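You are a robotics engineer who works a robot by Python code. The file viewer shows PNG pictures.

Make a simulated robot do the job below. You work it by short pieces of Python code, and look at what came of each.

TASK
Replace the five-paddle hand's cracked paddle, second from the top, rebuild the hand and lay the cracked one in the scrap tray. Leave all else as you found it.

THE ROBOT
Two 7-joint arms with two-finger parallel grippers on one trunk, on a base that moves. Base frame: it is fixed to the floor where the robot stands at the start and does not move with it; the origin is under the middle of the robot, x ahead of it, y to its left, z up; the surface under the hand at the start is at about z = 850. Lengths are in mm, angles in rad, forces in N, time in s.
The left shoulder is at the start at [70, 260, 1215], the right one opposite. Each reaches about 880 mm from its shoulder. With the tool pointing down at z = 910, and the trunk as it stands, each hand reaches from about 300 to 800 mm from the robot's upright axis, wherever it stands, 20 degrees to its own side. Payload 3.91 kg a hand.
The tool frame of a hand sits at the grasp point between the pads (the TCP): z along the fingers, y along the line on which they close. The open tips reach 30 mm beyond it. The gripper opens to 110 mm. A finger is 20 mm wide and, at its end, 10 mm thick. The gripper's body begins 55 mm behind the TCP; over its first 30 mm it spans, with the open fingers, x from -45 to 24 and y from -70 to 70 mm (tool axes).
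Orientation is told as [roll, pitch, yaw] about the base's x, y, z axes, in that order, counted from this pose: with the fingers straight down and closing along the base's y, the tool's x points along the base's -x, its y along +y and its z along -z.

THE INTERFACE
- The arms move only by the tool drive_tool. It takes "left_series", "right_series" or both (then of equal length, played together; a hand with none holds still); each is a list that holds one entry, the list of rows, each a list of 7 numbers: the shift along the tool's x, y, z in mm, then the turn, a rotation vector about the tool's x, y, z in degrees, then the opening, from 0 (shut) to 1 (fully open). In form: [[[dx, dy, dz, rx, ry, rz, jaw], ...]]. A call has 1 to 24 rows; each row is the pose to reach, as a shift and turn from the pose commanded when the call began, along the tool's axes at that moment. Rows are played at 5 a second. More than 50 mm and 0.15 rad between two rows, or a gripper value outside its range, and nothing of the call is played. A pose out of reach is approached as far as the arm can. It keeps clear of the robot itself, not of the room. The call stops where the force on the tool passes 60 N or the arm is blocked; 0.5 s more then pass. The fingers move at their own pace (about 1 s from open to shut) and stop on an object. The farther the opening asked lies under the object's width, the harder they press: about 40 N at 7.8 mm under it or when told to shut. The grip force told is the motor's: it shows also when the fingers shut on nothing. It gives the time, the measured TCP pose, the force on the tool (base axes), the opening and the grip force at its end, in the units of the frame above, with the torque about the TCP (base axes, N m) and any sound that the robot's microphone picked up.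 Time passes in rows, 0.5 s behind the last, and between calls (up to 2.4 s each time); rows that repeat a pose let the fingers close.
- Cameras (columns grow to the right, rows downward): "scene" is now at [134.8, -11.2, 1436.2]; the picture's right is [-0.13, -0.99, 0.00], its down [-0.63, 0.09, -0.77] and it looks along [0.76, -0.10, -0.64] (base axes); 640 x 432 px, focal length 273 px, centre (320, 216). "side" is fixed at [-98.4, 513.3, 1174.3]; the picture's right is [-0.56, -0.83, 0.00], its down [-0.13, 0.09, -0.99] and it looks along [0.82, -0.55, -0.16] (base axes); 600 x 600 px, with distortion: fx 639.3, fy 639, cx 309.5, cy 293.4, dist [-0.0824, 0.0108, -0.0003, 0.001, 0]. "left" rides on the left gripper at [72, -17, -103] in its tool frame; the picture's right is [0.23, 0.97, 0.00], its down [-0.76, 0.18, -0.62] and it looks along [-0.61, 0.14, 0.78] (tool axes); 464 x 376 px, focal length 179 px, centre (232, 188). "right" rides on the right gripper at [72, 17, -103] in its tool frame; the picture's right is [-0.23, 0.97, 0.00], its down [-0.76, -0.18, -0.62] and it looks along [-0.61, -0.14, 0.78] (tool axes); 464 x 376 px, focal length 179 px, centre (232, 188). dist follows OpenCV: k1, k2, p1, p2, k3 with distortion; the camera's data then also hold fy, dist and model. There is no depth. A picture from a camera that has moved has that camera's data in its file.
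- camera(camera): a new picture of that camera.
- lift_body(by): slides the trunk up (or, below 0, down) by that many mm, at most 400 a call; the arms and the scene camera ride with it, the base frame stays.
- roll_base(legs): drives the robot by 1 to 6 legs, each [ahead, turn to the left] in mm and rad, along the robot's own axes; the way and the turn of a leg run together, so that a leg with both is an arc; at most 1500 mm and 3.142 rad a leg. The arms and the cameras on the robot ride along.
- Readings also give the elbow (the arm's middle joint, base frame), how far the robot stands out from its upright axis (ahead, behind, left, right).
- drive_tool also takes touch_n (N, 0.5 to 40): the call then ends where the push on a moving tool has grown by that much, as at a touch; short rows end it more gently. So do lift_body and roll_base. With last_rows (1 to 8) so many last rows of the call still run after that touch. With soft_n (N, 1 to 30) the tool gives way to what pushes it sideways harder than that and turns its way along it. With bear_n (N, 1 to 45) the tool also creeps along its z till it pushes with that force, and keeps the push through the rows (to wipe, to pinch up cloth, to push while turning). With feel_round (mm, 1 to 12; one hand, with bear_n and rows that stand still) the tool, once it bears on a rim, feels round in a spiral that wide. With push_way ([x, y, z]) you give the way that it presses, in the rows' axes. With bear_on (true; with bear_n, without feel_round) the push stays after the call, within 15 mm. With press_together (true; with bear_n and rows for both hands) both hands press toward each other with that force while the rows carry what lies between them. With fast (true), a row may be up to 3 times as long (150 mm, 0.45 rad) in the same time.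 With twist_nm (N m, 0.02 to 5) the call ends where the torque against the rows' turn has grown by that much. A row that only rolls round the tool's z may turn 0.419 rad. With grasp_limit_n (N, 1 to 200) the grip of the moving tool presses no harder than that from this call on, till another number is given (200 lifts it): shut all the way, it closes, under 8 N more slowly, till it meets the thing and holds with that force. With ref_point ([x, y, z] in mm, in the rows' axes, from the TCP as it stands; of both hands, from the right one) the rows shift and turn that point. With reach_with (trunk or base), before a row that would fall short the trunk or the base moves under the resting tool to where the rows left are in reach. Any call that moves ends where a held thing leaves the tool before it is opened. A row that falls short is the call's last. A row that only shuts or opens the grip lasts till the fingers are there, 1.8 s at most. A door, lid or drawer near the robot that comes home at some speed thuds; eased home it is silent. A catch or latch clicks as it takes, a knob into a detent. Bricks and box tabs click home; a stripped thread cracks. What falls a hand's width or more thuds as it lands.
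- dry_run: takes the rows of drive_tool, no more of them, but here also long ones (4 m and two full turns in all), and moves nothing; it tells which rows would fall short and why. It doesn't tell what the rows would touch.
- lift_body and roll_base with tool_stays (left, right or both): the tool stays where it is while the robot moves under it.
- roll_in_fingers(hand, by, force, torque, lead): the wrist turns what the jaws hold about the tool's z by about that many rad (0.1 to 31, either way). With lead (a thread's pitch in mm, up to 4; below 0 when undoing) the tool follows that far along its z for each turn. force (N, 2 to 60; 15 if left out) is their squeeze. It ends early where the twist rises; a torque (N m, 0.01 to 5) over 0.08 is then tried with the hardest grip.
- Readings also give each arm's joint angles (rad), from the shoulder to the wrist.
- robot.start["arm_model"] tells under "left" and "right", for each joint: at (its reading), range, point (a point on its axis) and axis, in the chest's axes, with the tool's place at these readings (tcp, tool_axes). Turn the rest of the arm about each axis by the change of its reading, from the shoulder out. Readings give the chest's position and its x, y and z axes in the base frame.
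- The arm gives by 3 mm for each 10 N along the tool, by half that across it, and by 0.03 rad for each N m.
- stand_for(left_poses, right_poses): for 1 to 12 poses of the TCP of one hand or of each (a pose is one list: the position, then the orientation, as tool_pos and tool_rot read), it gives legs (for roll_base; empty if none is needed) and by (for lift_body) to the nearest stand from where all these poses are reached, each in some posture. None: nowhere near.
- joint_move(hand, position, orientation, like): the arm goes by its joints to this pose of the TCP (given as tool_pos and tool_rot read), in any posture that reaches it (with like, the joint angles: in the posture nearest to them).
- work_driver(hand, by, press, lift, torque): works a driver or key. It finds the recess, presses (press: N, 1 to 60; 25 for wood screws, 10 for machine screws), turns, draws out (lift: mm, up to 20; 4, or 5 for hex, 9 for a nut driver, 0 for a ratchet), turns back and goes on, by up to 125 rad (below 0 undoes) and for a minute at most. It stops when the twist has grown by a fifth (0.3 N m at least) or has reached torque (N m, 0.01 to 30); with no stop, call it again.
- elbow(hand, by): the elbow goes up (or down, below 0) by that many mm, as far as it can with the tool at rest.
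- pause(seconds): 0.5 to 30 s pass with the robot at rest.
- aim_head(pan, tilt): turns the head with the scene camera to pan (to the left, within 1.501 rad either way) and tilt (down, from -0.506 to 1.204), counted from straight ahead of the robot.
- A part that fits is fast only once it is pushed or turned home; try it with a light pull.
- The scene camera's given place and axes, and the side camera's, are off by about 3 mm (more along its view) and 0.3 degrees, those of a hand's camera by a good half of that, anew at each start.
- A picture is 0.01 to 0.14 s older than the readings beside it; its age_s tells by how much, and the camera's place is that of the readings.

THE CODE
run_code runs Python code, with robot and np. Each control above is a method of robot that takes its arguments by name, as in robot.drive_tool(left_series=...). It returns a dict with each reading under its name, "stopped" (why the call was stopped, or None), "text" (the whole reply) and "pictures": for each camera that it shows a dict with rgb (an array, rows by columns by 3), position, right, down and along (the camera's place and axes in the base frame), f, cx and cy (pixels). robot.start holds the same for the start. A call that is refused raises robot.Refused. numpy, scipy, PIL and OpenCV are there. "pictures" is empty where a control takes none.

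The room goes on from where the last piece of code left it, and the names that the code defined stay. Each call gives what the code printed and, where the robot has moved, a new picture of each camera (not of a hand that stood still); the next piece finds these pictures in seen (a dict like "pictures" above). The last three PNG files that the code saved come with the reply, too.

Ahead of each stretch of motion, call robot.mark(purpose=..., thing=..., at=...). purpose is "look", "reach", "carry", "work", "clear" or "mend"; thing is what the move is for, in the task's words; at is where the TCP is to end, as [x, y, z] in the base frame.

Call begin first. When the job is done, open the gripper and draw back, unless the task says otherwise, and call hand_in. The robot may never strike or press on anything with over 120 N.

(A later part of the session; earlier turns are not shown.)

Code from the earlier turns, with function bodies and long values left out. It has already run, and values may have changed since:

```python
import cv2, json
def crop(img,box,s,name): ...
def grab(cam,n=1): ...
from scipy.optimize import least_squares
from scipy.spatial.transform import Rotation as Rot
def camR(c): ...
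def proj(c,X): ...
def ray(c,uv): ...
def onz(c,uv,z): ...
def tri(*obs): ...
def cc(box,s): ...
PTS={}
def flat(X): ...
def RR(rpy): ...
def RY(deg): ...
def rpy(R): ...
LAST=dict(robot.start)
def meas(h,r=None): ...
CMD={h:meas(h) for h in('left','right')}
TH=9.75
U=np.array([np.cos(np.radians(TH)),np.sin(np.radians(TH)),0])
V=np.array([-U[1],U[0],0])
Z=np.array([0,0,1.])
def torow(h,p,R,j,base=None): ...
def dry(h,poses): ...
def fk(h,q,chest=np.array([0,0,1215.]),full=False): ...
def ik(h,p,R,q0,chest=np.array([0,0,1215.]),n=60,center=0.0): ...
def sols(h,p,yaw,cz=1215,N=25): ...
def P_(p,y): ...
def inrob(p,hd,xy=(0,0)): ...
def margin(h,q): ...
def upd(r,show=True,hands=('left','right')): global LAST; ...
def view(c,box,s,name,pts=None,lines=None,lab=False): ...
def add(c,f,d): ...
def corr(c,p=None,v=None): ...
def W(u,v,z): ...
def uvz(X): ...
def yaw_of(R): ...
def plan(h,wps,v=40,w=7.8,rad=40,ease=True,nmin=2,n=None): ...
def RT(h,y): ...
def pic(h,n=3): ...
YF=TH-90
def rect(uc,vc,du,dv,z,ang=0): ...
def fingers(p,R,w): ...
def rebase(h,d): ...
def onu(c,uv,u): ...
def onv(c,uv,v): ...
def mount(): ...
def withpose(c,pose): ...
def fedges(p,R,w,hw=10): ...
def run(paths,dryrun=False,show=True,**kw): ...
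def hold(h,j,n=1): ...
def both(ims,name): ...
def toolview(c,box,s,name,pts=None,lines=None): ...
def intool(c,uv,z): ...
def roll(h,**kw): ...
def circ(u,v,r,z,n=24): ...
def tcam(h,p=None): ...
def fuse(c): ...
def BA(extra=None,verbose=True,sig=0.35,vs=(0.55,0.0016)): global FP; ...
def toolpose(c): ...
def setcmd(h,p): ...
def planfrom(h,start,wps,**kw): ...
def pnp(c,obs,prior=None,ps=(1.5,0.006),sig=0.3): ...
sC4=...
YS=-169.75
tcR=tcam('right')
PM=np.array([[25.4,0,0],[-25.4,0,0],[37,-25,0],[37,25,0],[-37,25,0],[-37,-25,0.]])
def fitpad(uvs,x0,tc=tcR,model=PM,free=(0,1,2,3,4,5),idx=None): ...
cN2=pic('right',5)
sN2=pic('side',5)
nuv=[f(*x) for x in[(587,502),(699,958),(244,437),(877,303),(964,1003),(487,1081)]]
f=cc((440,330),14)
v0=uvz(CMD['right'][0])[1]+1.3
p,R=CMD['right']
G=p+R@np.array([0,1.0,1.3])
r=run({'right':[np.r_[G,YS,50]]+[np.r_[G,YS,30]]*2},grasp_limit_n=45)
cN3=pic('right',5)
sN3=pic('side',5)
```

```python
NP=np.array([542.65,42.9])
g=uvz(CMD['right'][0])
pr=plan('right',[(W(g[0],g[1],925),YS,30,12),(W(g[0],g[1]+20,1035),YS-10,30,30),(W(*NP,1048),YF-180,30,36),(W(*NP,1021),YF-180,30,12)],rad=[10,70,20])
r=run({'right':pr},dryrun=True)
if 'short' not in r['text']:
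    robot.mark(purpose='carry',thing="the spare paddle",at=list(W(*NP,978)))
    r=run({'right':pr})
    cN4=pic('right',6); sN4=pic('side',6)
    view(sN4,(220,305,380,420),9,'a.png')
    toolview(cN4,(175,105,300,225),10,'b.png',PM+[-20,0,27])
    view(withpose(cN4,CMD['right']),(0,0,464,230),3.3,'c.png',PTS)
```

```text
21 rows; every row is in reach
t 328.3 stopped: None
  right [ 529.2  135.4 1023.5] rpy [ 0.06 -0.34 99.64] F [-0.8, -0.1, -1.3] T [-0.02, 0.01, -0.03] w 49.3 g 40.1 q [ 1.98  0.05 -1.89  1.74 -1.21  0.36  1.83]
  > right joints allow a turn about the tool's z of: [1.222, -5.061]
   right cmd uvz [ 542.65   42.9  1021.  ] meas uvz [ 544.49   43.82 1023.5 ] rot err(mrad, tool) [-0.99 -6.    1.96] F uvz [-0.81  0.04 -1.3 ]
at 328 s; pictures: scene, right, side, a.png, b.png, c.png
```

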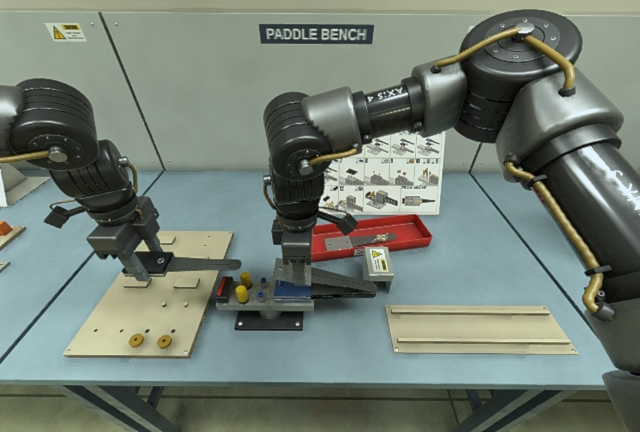

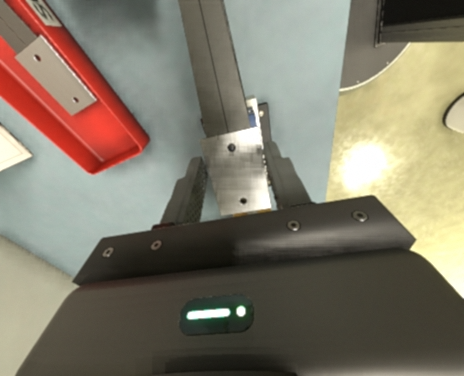

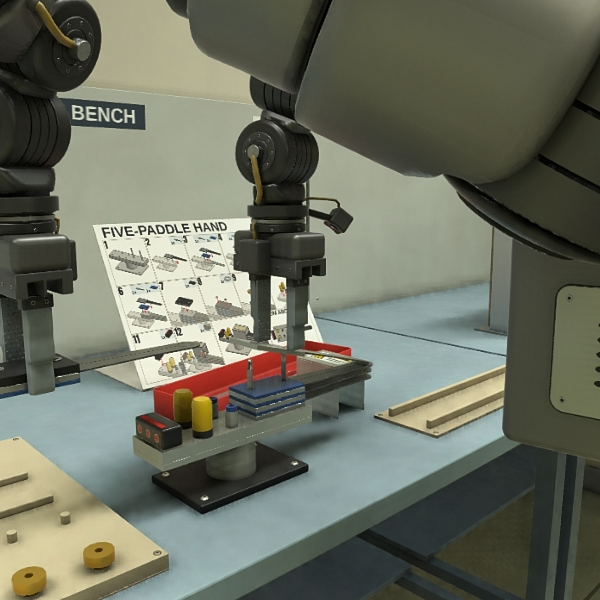

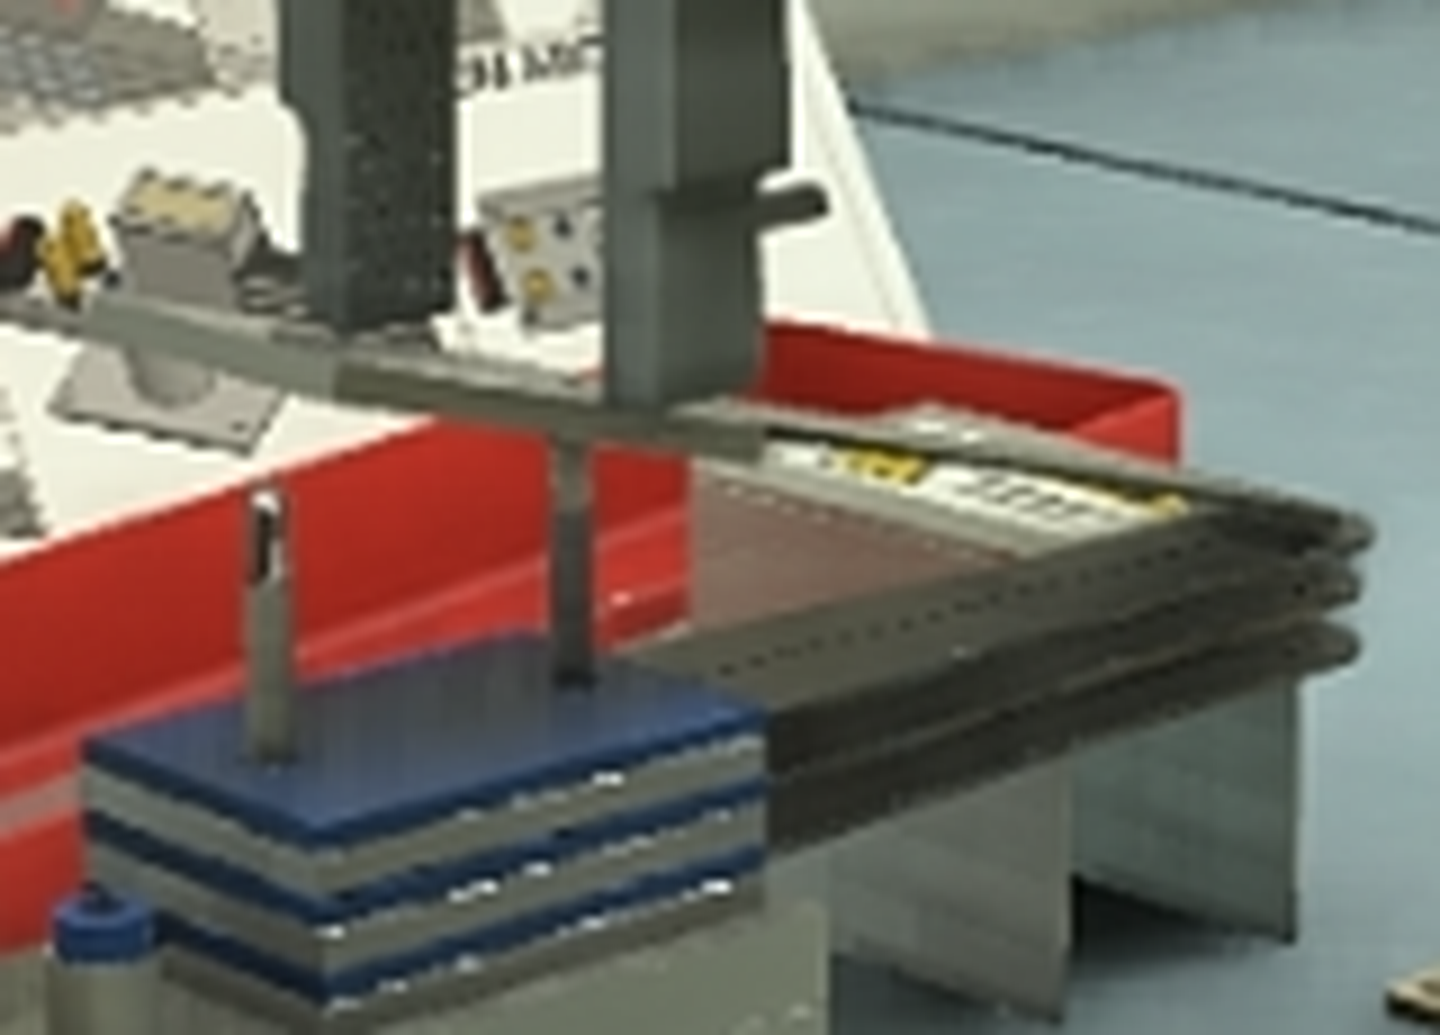

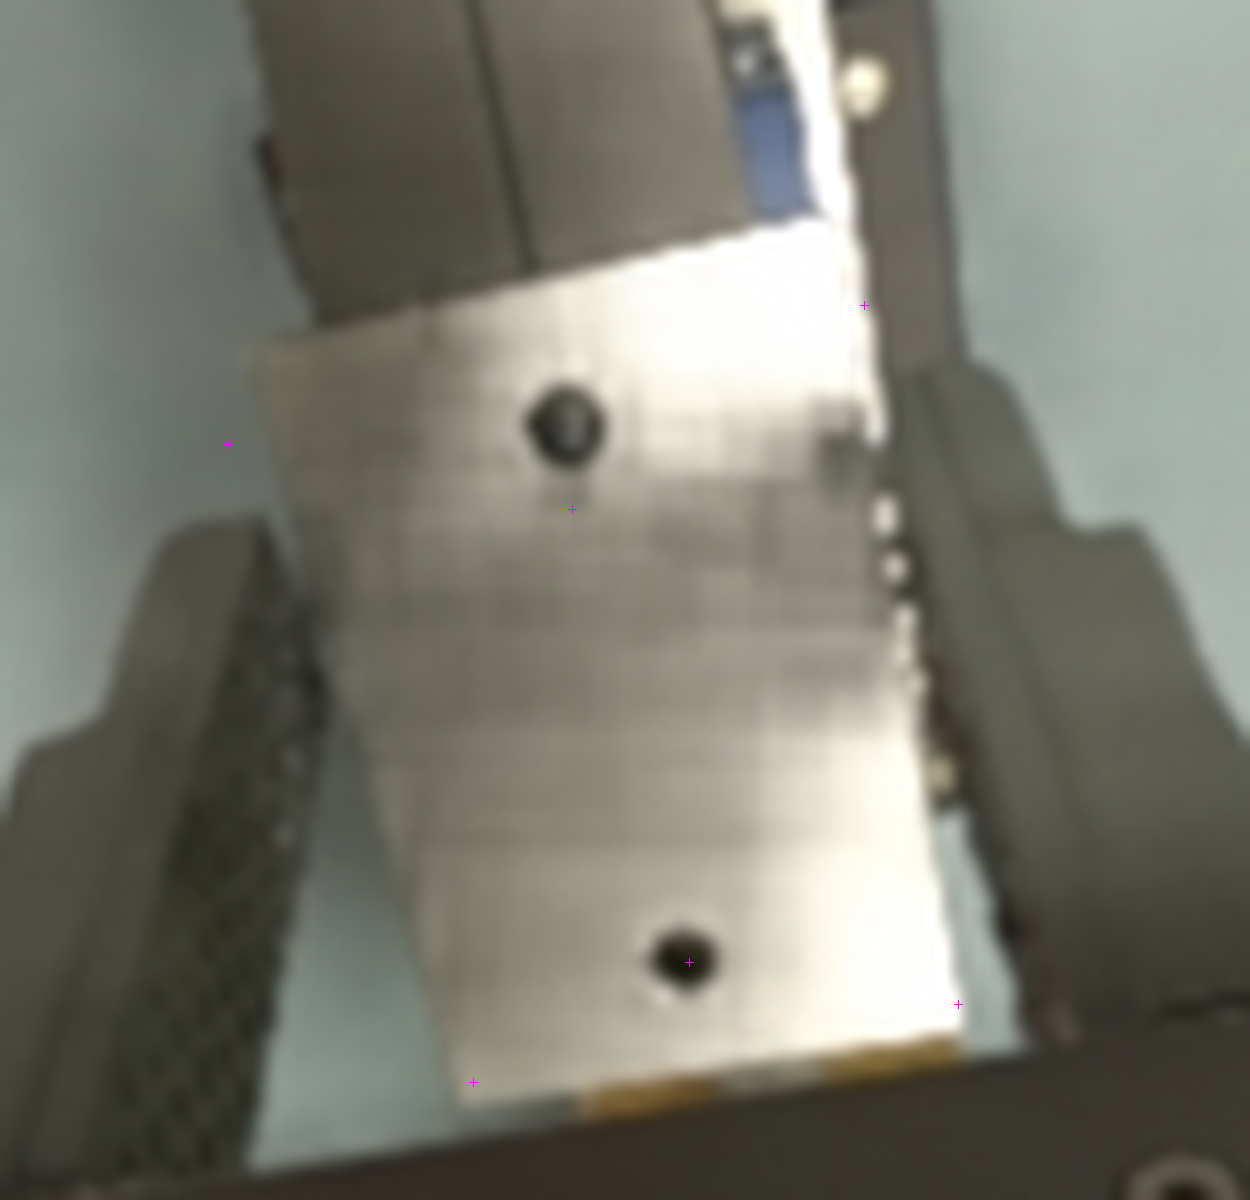

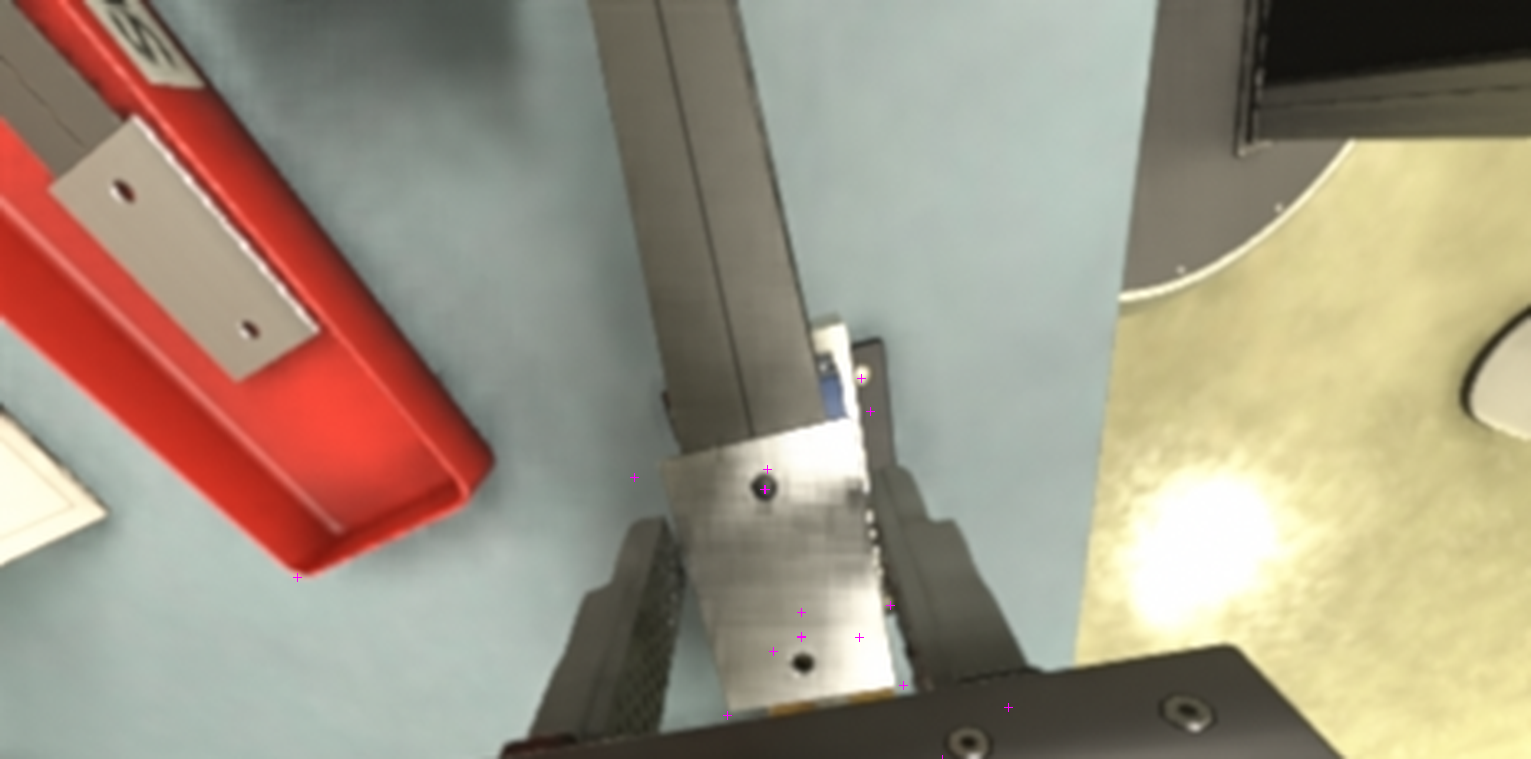

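```python
sN4=pic('side',12)
view(sN4,(222,325,322,375),15,'a.png')
view(sN4,(305,335,385,390),18,'b.png')
f=cc((175,105),10)
nuv=[f(*x) for x in[(567,427),(684,960),(247,345),(850,210),(968,1030),(462,1107)]]
n_=fitpad(nuv,[-18,0,26,0,-14,0])
f=cc((220,305),9)
for k,uv,u in[('NLt',(337,363),517.7),('NLb',(332,400),517.7),('NRt',(765,428),517.7),('NRb',(758,463),517.7),('FLt',(88,297),567.7),('FLb',(82,333),567.7),('tip',(1377,530),535),('near tip rear corner',(607,403),517.2)]: print(k,uvz(onu(sN4,f(*uv),u)))
f=cc((220,305),9)
for k,uv,u in[('NLt',(326,447),517.7),('NLb',(326,484),517.7),('NRt',(768,352),517.7),('FLt',(78,383),567.7),('tip',(1377,183),535)]: print('ref',k,uvz(onu(sC4,f(*uv),u)))
print(LAST['right_ft_torque'],LAST['right_wrist_force'],LAST['chest position'])
```

```text
fit [-15.75   0.41  28.58  -1.02 -16.13   0.08] res [ 0.2 -0.3  0.2  0.1 -0.1  0.1 -0.2  0.3  0.4 -0.1 -0.5 -0.2]
NLt [ 517.7    95.87 1004.46]
NLb [517.7   96.74 999.99]
NRt [517.7   24.65 983.49]
NRb [517.7   25.91 979.03]
FLt [ 567.7    96.   1004.03]
FLb [567.7   97.08 999.5 ]
tip [ 535.   -118.3   938.44]
near tip rear corner [517.2   52.58 991.9 ]
ref NLt [517.7   97.78 994.31]
ref NLb [517.7   97.87 989.69]
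ref NRt [517.7   24.09 993.57]
ref FLt [567.7   97.88 993.08]
ref tip [ 535.   -116.85  992.12]
[-0.02, 0.01, -0.03] [-0.8, -0.1, -1.3] [64.5, 9.5, 1208.4]
at 328 s; pictures: a.png, b.png
```

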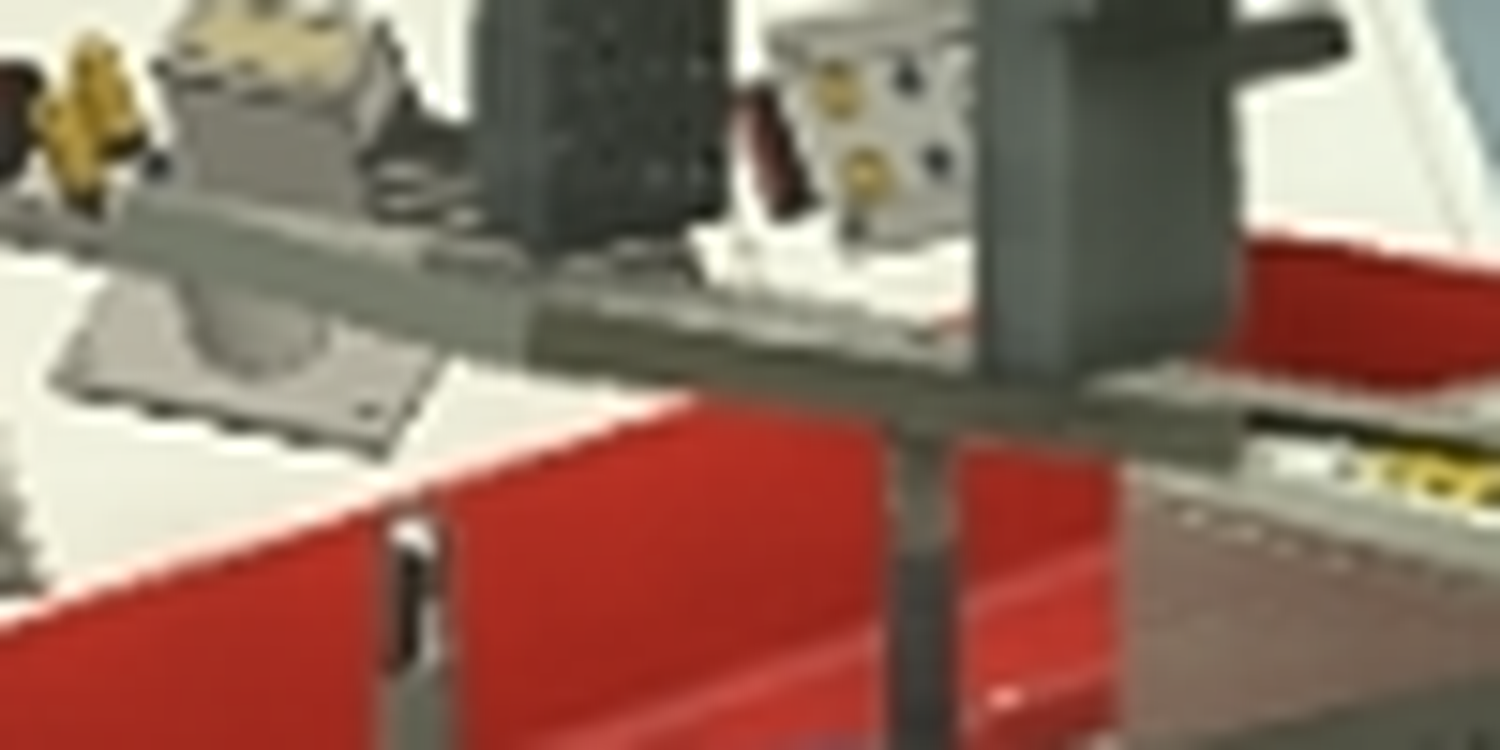

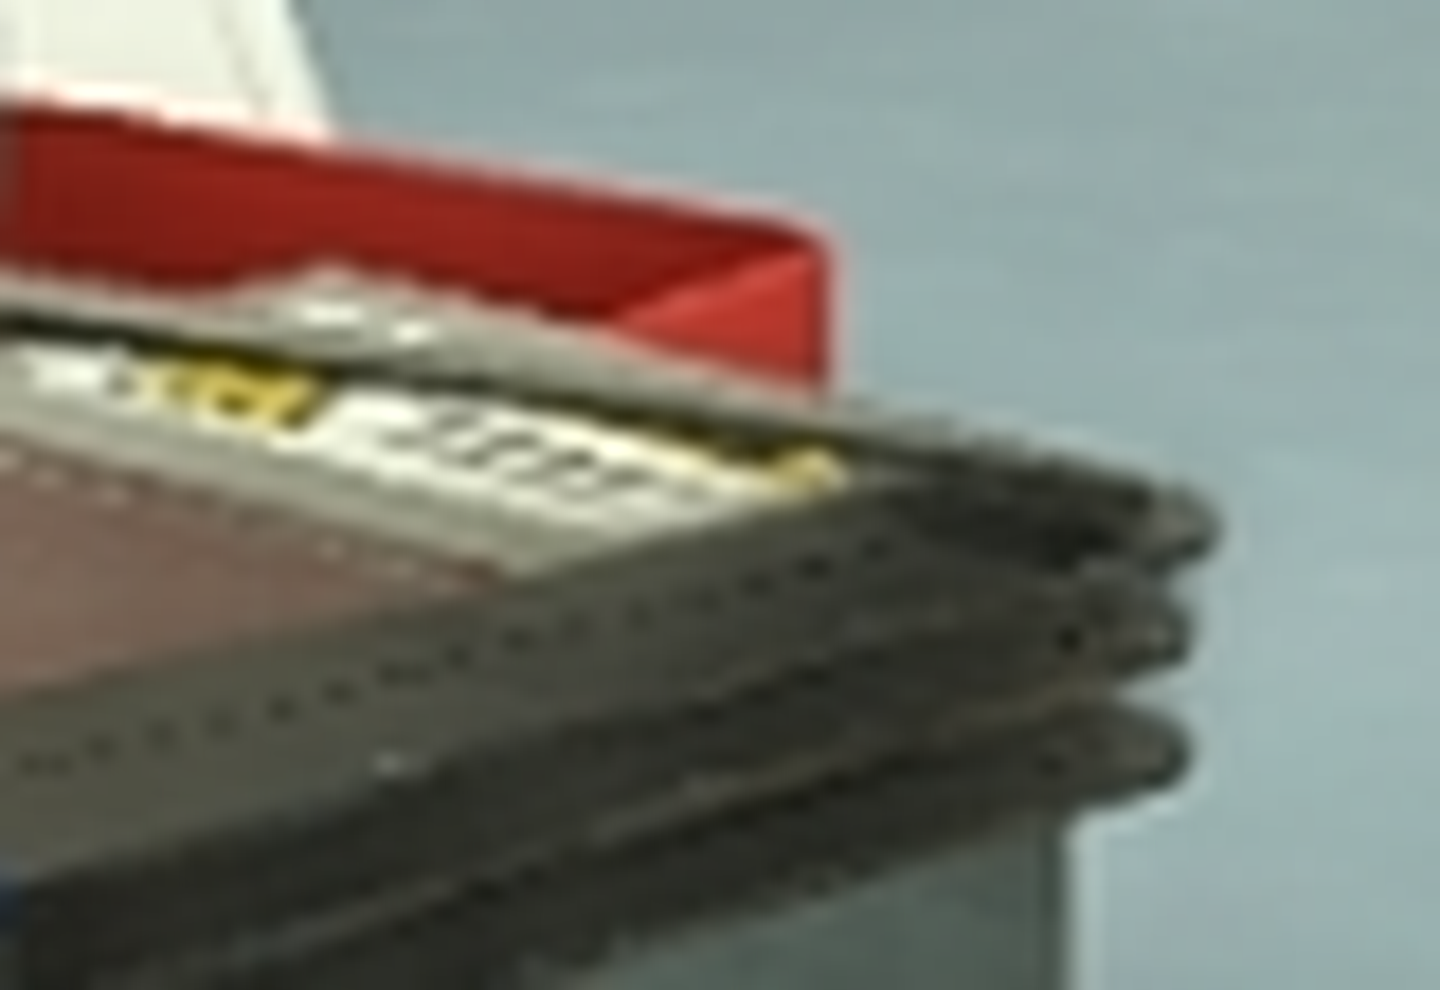

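```python
robot.mark(purpose='mend',thing="the spare paddle",at=list(W(542.65,44.2,976)))
def look(tag=None):
    c=pic('right',4); s=pic('side',6)
    view(s,(220,315,380,420),9,'a.png'); toolview(c,(175,105,300,225),9,'b.png'); return c,s
r=run({'right':plan('right',[(W(542.6,43.3,1016),YF-180,30)],v=1.0,ease=False)},touch_n=8)
cN5,sN5=look()
```

```text
t 330.2 stopped: stopped in row 6 (right hand): the force on the tool changed by as much as was asked; the commanded pose now lies on the row's line, as far along as the tool got
  right [ 528.5  135.2 1019.1] rpy [ 0.06 -0.34 99.64] F [-0.5, -1.0, 1.1] T [0.02, -0.05, 0.0] w 29.9 g 0.1 q [ 1.98  0.05 -1.89  1.74 -1.2   0.35  1.83]
  > right joints allow a turn about the tool's z of: [1.222, -5.061]
  > stopped in row 6 (right hand): the force on the tool changed by as much as was asked; the commanded pose now lies on the row's line, as far along as the tool got
   right cmd uvz [ 542.63   43.06 1019.05] meas uvz [ 543.76   43.75 1019.1 ] rot err(mrad, tool) [-0.99 -6.    1.96] F uvz [-0.66 -0.9   1.1 ]
at 330 s; pictures: scene, right, side, a.png, b.png
```

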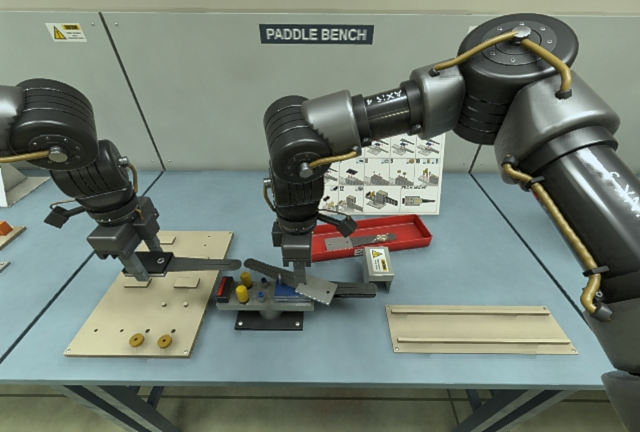

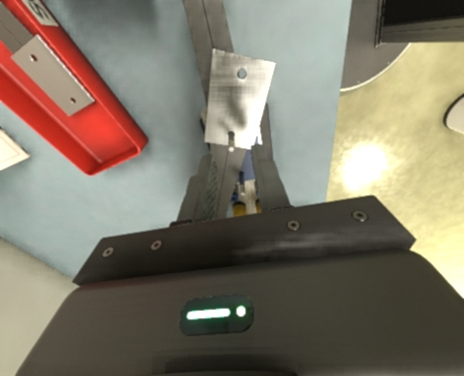

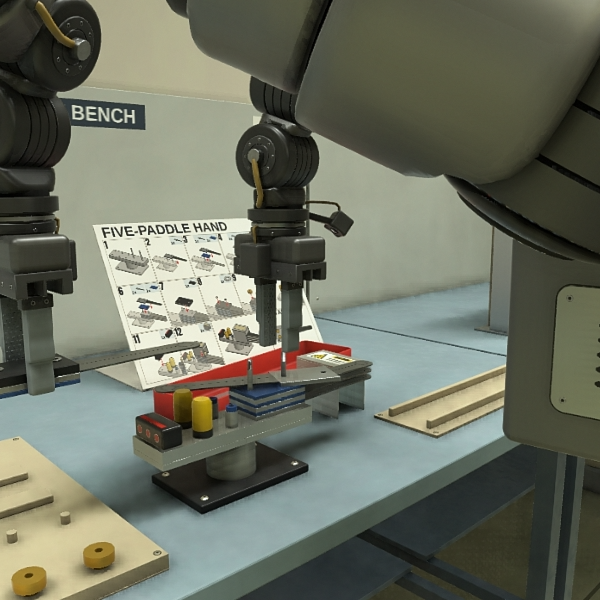

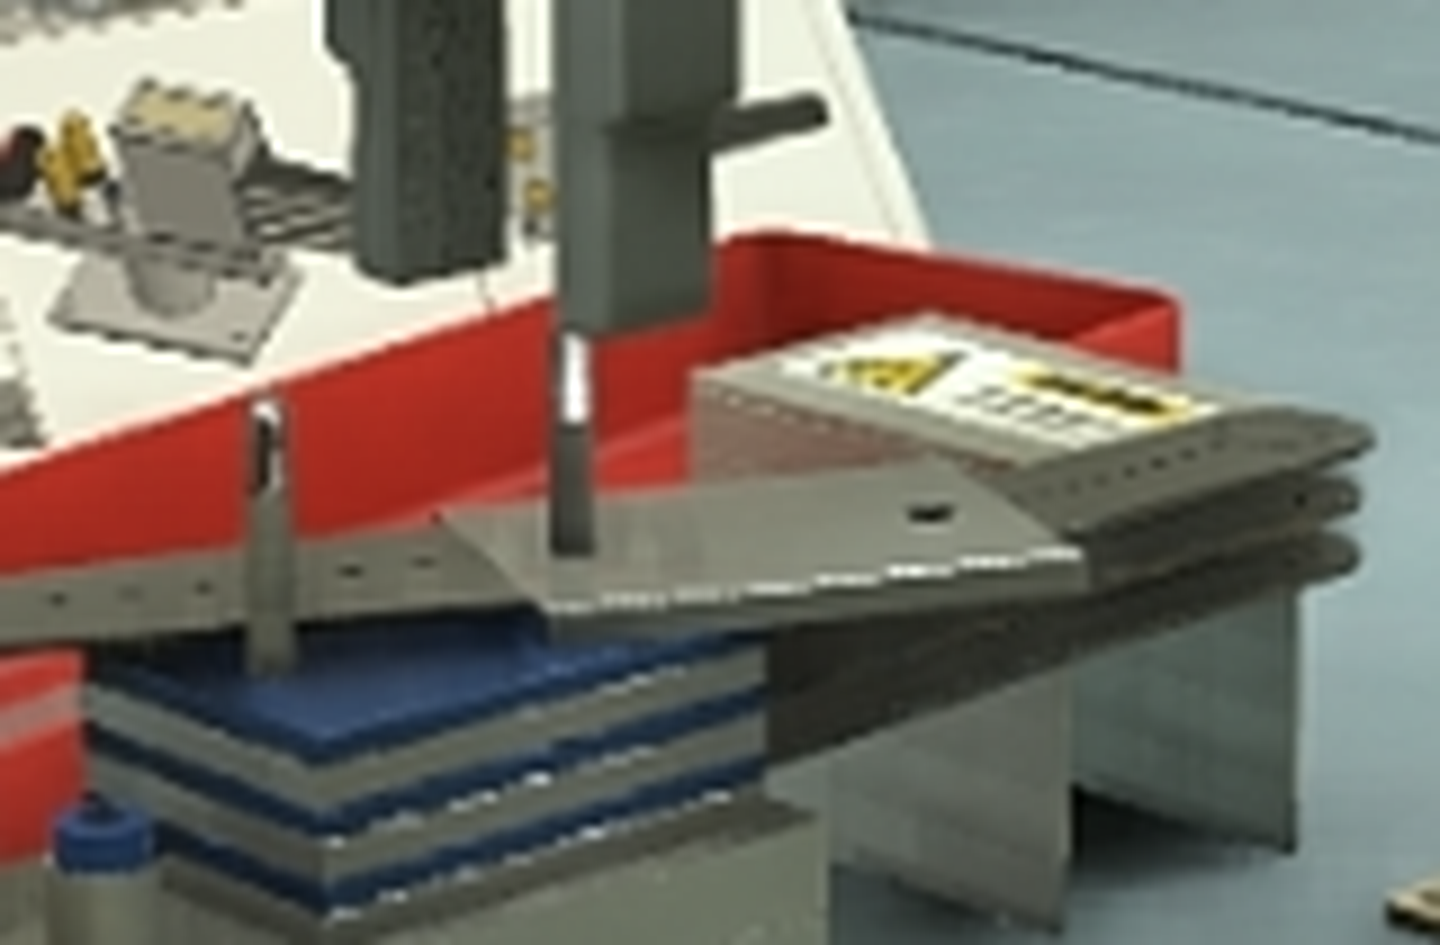

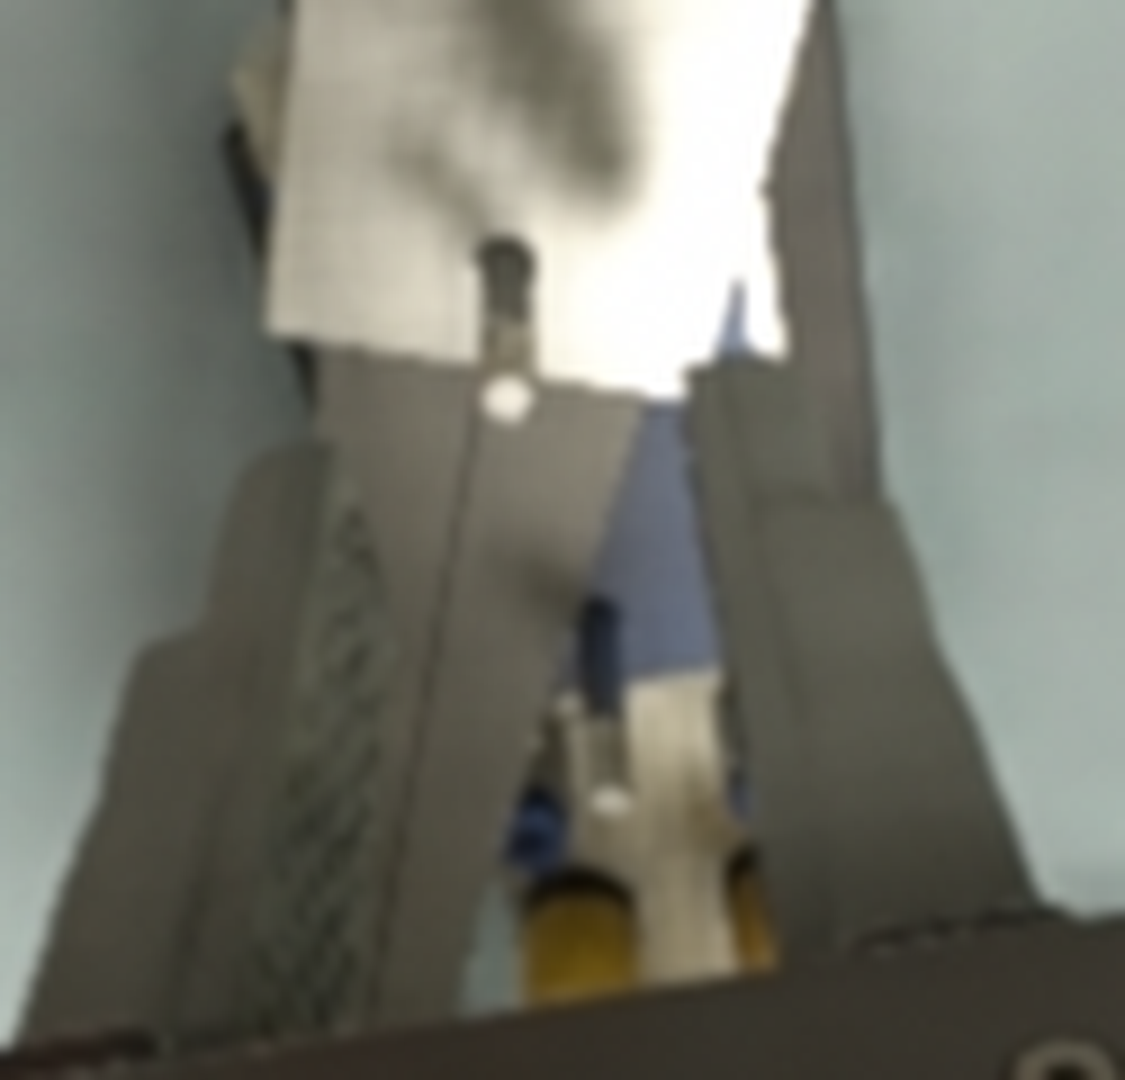

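```python
cN5=pic('right',6); sN5=pic('side',10); sc5=pic('scene',4)
view(cN5,(180,30,300,170),8,'a.png')
view(sN5,(0,330,330,450),4.6,'b.png')
view(sc5,(110,220,440,340),4.5,'c.png')
print(LAST['text'][-600:])
```

```text
[1.976, 0.051, -1.888, 1.742, -1.204, 0.349, 1.834]
right_elbow: [542.3, -97.9, 1349.1]
right joints allow a turn about the tool's z of: [1.222, -5.061]
trunk travel left (down, up): [-718.0, 222.0]
robot x, y, heading: [59.9, 6.7, 0.307]
stands out: [578.0, 284.0, 522.0, 327.0]
chest position: [64.5, 9.9, 1208.4]
chest axes: [[0.9522, 0.3055, -0.0007], [-0.3055, 0.9522, -0.0004], [0.0006, 0.0006, 1.0]]
head pan, tilt: [-0.134, 0.691]
stopped in row 6 (right hand): the force on the tool changed by as much as was asked; the commanded pose now lies on the row's line, as far along as the tool got
at 330 s; pictures: a.png, b.png, c.png
```

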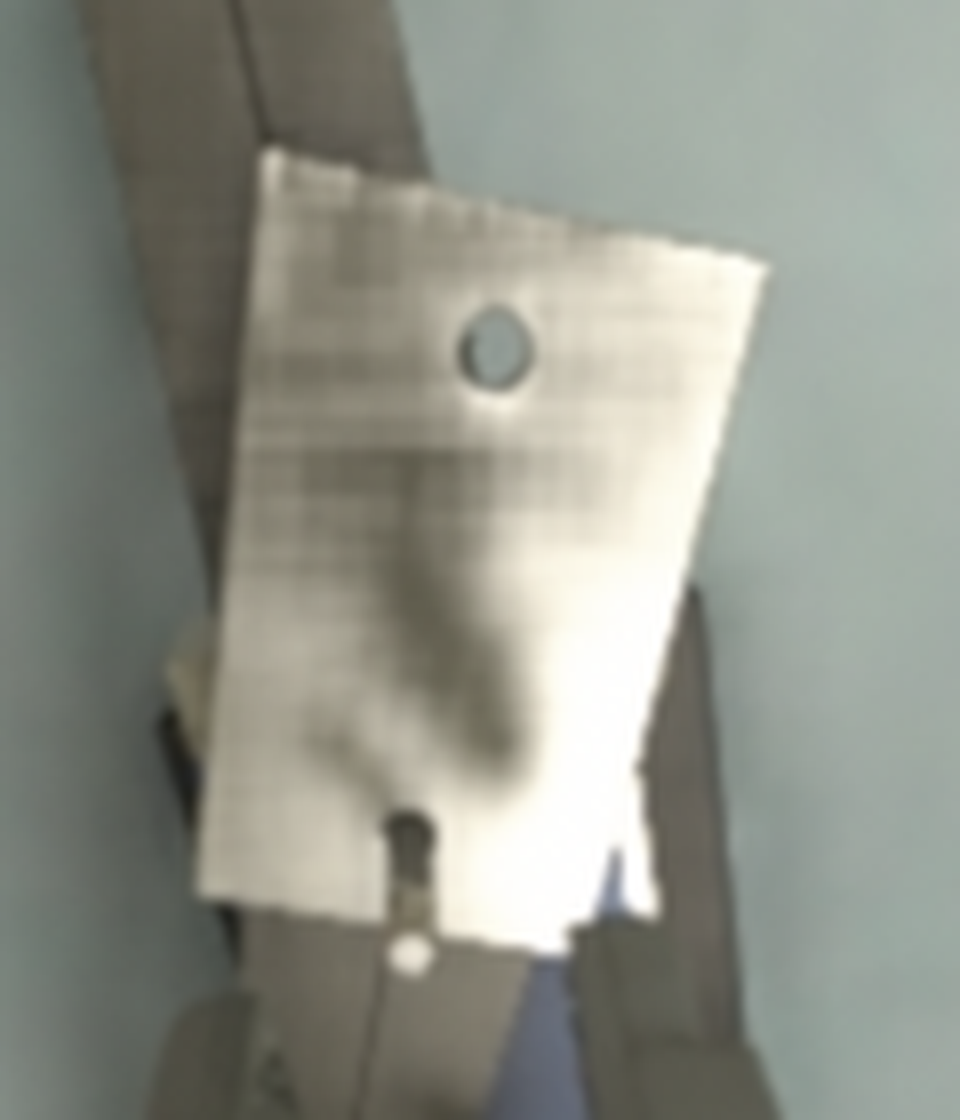

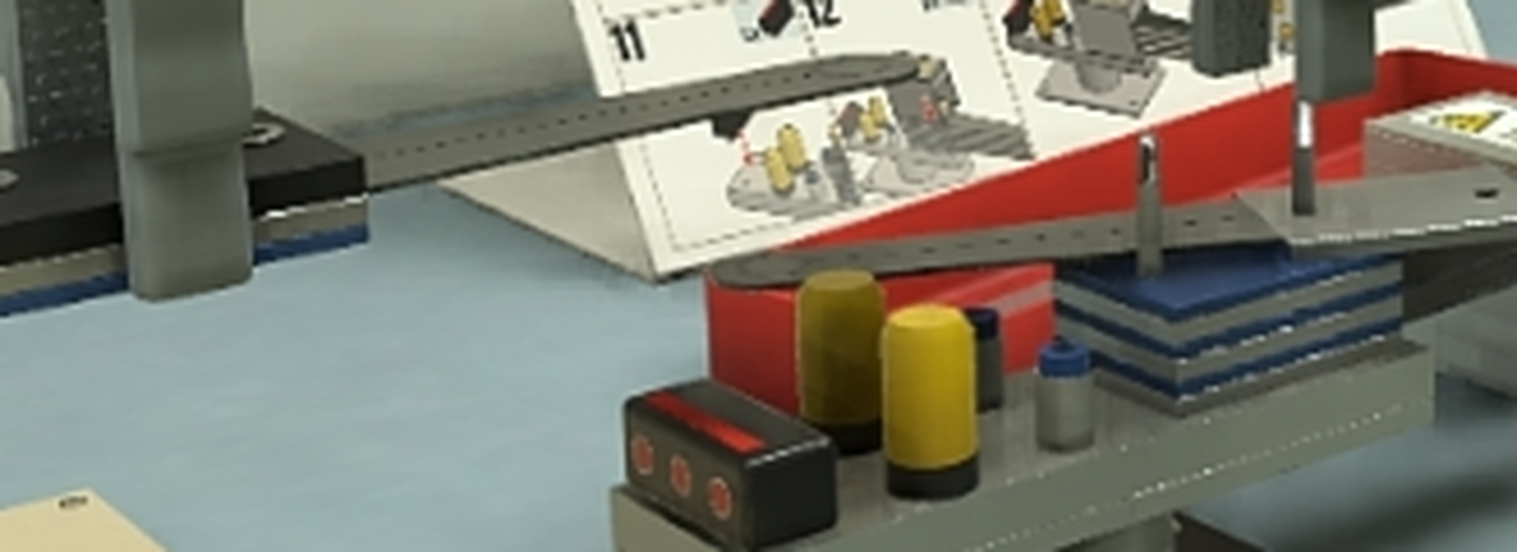

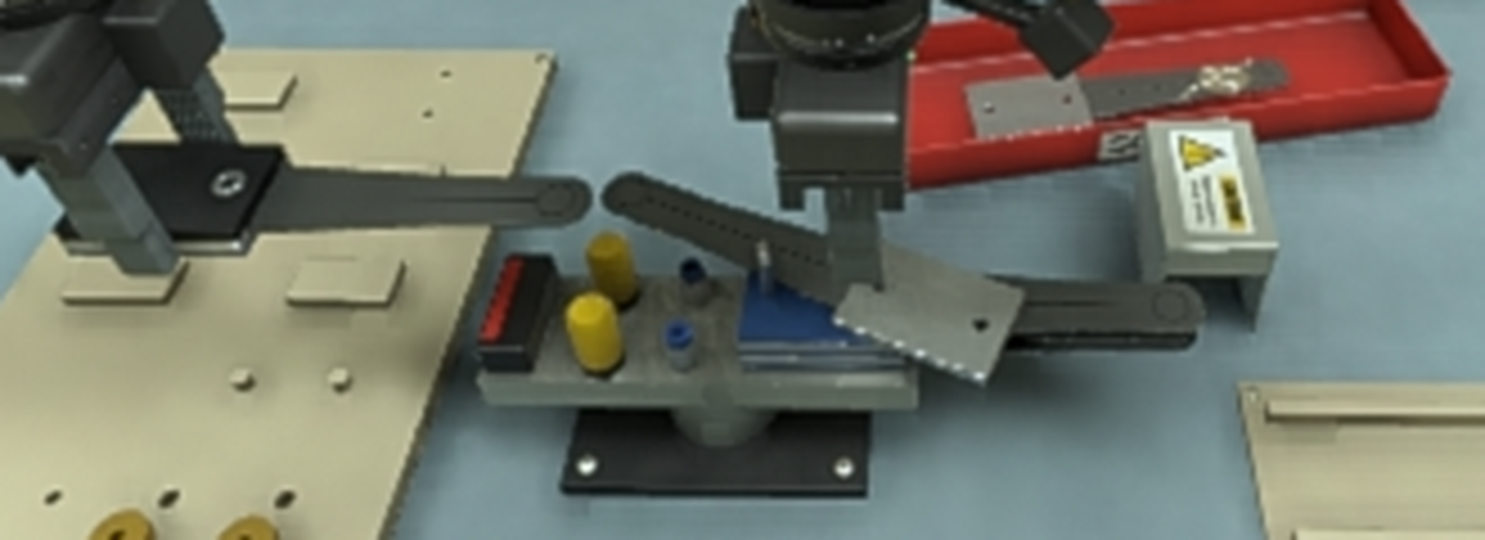

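```python
f=cc((180,30),8)
huv=[f(*x) for x in[(408,833),(496,350),(565,957),(198,893),(265,146),(772,264)]]
n_=fitpad(huv,[30,10,70,0,0,-155])
g=cc((220,315),9)
suv=[g(*x) for x in[(572,549),(930,513),(545,607),(437,517),(935,458),(1083,552)]]
p0,Rc=cN5['meas']; sdc=corr(sN5)
Rb=np.array([U,V,Z]).T
def padR(a,pitch,roll): # a: azimuth of the blade in uv; pitch>0 blade down
    return Rb@Rot.from_euler('ZYX',[a,pitch,roll],degrees=True).as_matrix()@np.diag([1,-1,-1.])
def res(x):
    R=padR(*x[3:6]); X=PM@R.T+W(*x[:3]); Rt_=Rc@cv2.Rodrigues(x[9:12]*1e-3)[0]; pt=p0+x[6:9]
    r=[((proj(tcR,(X-pt)@Rt_)-np.array(huv))/.3).ravel(),((proj(sdc,X)-np.array(suv))/.3).ravel(),x[6:9]/1.,x[9:12]/2.5]
    r.append((proj(tcR,(PTS['studB']-pt)@Rt_)-f(410,954))/.3); r.append((proj(tcR,(PTS['studA']-pt)@Rt_)-cc((175,105),9)(609,800))/.3)
    r.append((proj(sdc,W(*x[:3])+R@[163.3,0,0.3])-cc((0,330),4.6)(765,267))/np.array([2,.6]))
    r.append((uvz(X[0])[:2]-uvz(PTS['studB'])[:2])/.3)
    return np.concatenate(r)
s=least_squares(res,[532,13,951,65,0,0,0,0,0,0,0,0]); print(s.x,s.fun.round(1))
PC=W(*s.x[:3]); PRo=padR(*s.x[3:6]); print('corners',[uvz(PC+PRo@m) for m in PM],'tip',uvz(PC+PRo@[178,0,0]))
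print('tool now',uvz(p0+s.x[6:9]),'cmd',uvz(CMD['right'][0]))
TOOLNOW=p0+s.x[6:9]
```

```text
fit [  30.74    9.17   67.84    1.13    4.08 -155.94] res [-0.4  0.2  0.2 -0.1  1.7 -0.5 -1.1 -0.3 -0.1  0.1 -0.2  0.5]
[532.81  12.75 951.63  66.34  -0.     1.06  -1.48  -0.84  -0.26  -2.24   0.67  -0.65] [-1.1  0.6 -0.1  0.2  6.7 -0.5 -2.5 -2.7 -2.   0.8  1.1  1.4  0.1  0.5 -0.5  0.1  0.3  0.7 -0.7 -1.9  2.2  1.1 -1.5 -0.1 -1.5 -0.8 -0.3 -0.9  0.3 -0.3 -0.3
 -0.4 -0.8 -0.5  0.5  0.2  1.4 -1. ]
corners [array([543.  ,  36.02, 951.63]), array([522.62, -10.51, 951.63]), array([524.77,  56.67, 952.09]), array([570.55,  36.61, 951.17]), array([540.86, -31.17, 951.17]), array([495.07, -11.1 , 952.09])] tip [604.25 175.79 951.64]
tool now [ 542.16   43.17 1018.84] cmd [ 542.63   43.06 1019.05]
at 330 s; pictures: none, as the robot has not moved
```

```python
setcmd('right',TOOLNOW)
AZ=66.3; dvec=np.array([np.cos(np.radians(AZ)),np.sin(np.radians(AZ))])
B=uvz(PTS['studB'])[:2]+[0.1,-0.1]; GP=B-17.3*dvec; YG=TH+AZ-180
print(GP,YG)
pr=plan('right',[(W(*GP,1019),YG,60),(W(*GP,1000),YG,60,10)],w=15,rad=5)
r=run({'right':pr},dryrun=True)
if 'short' not in r['text']:
    robot.mark(purpose='mend',thing="the spare paddle",at=list(W(*GP,974)))
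    r=run({'right':pr},fast=True)
    cM1=pic('right',5); sM1=pic('side',5)
    view(withpose(cM1,CMD['right']),(160,50,310,225),7,'a.png',[PC+PRo@m for m in PM]+[PTS['studA'],PTS['studB']])
    view(sM1,(220,315,380,420),9,'b.png')
```

```text
[535.72  20.37] -103.95
14 rows; every row is in reach
t 333.3 stopped: None
  right [ 523.8  110.6 1000. ] rpy [  -0.29   -0.17 -103.99] F [0.9, 0.3, -0.3] T [-0.02, 0.02, 0.0] w 59.8 g 0.0 q [ 2.12  0.02 -2.18  1.86 -0.85  0.38 -0.78]
  > right joints allow a turn about the tool's z of: [3.84, -2.269]
   right cmd uvz [ 535.72   20.37 1000.  ] meas uvz [ 534.96   20.3  1000.  ] rot err(mrad, tool) [ 5.   -3.    0.74] F uvz [ 0.94  0.14 -0.3 ]
at 333 s; pictures: scene, right, side, a.png, b.png
```

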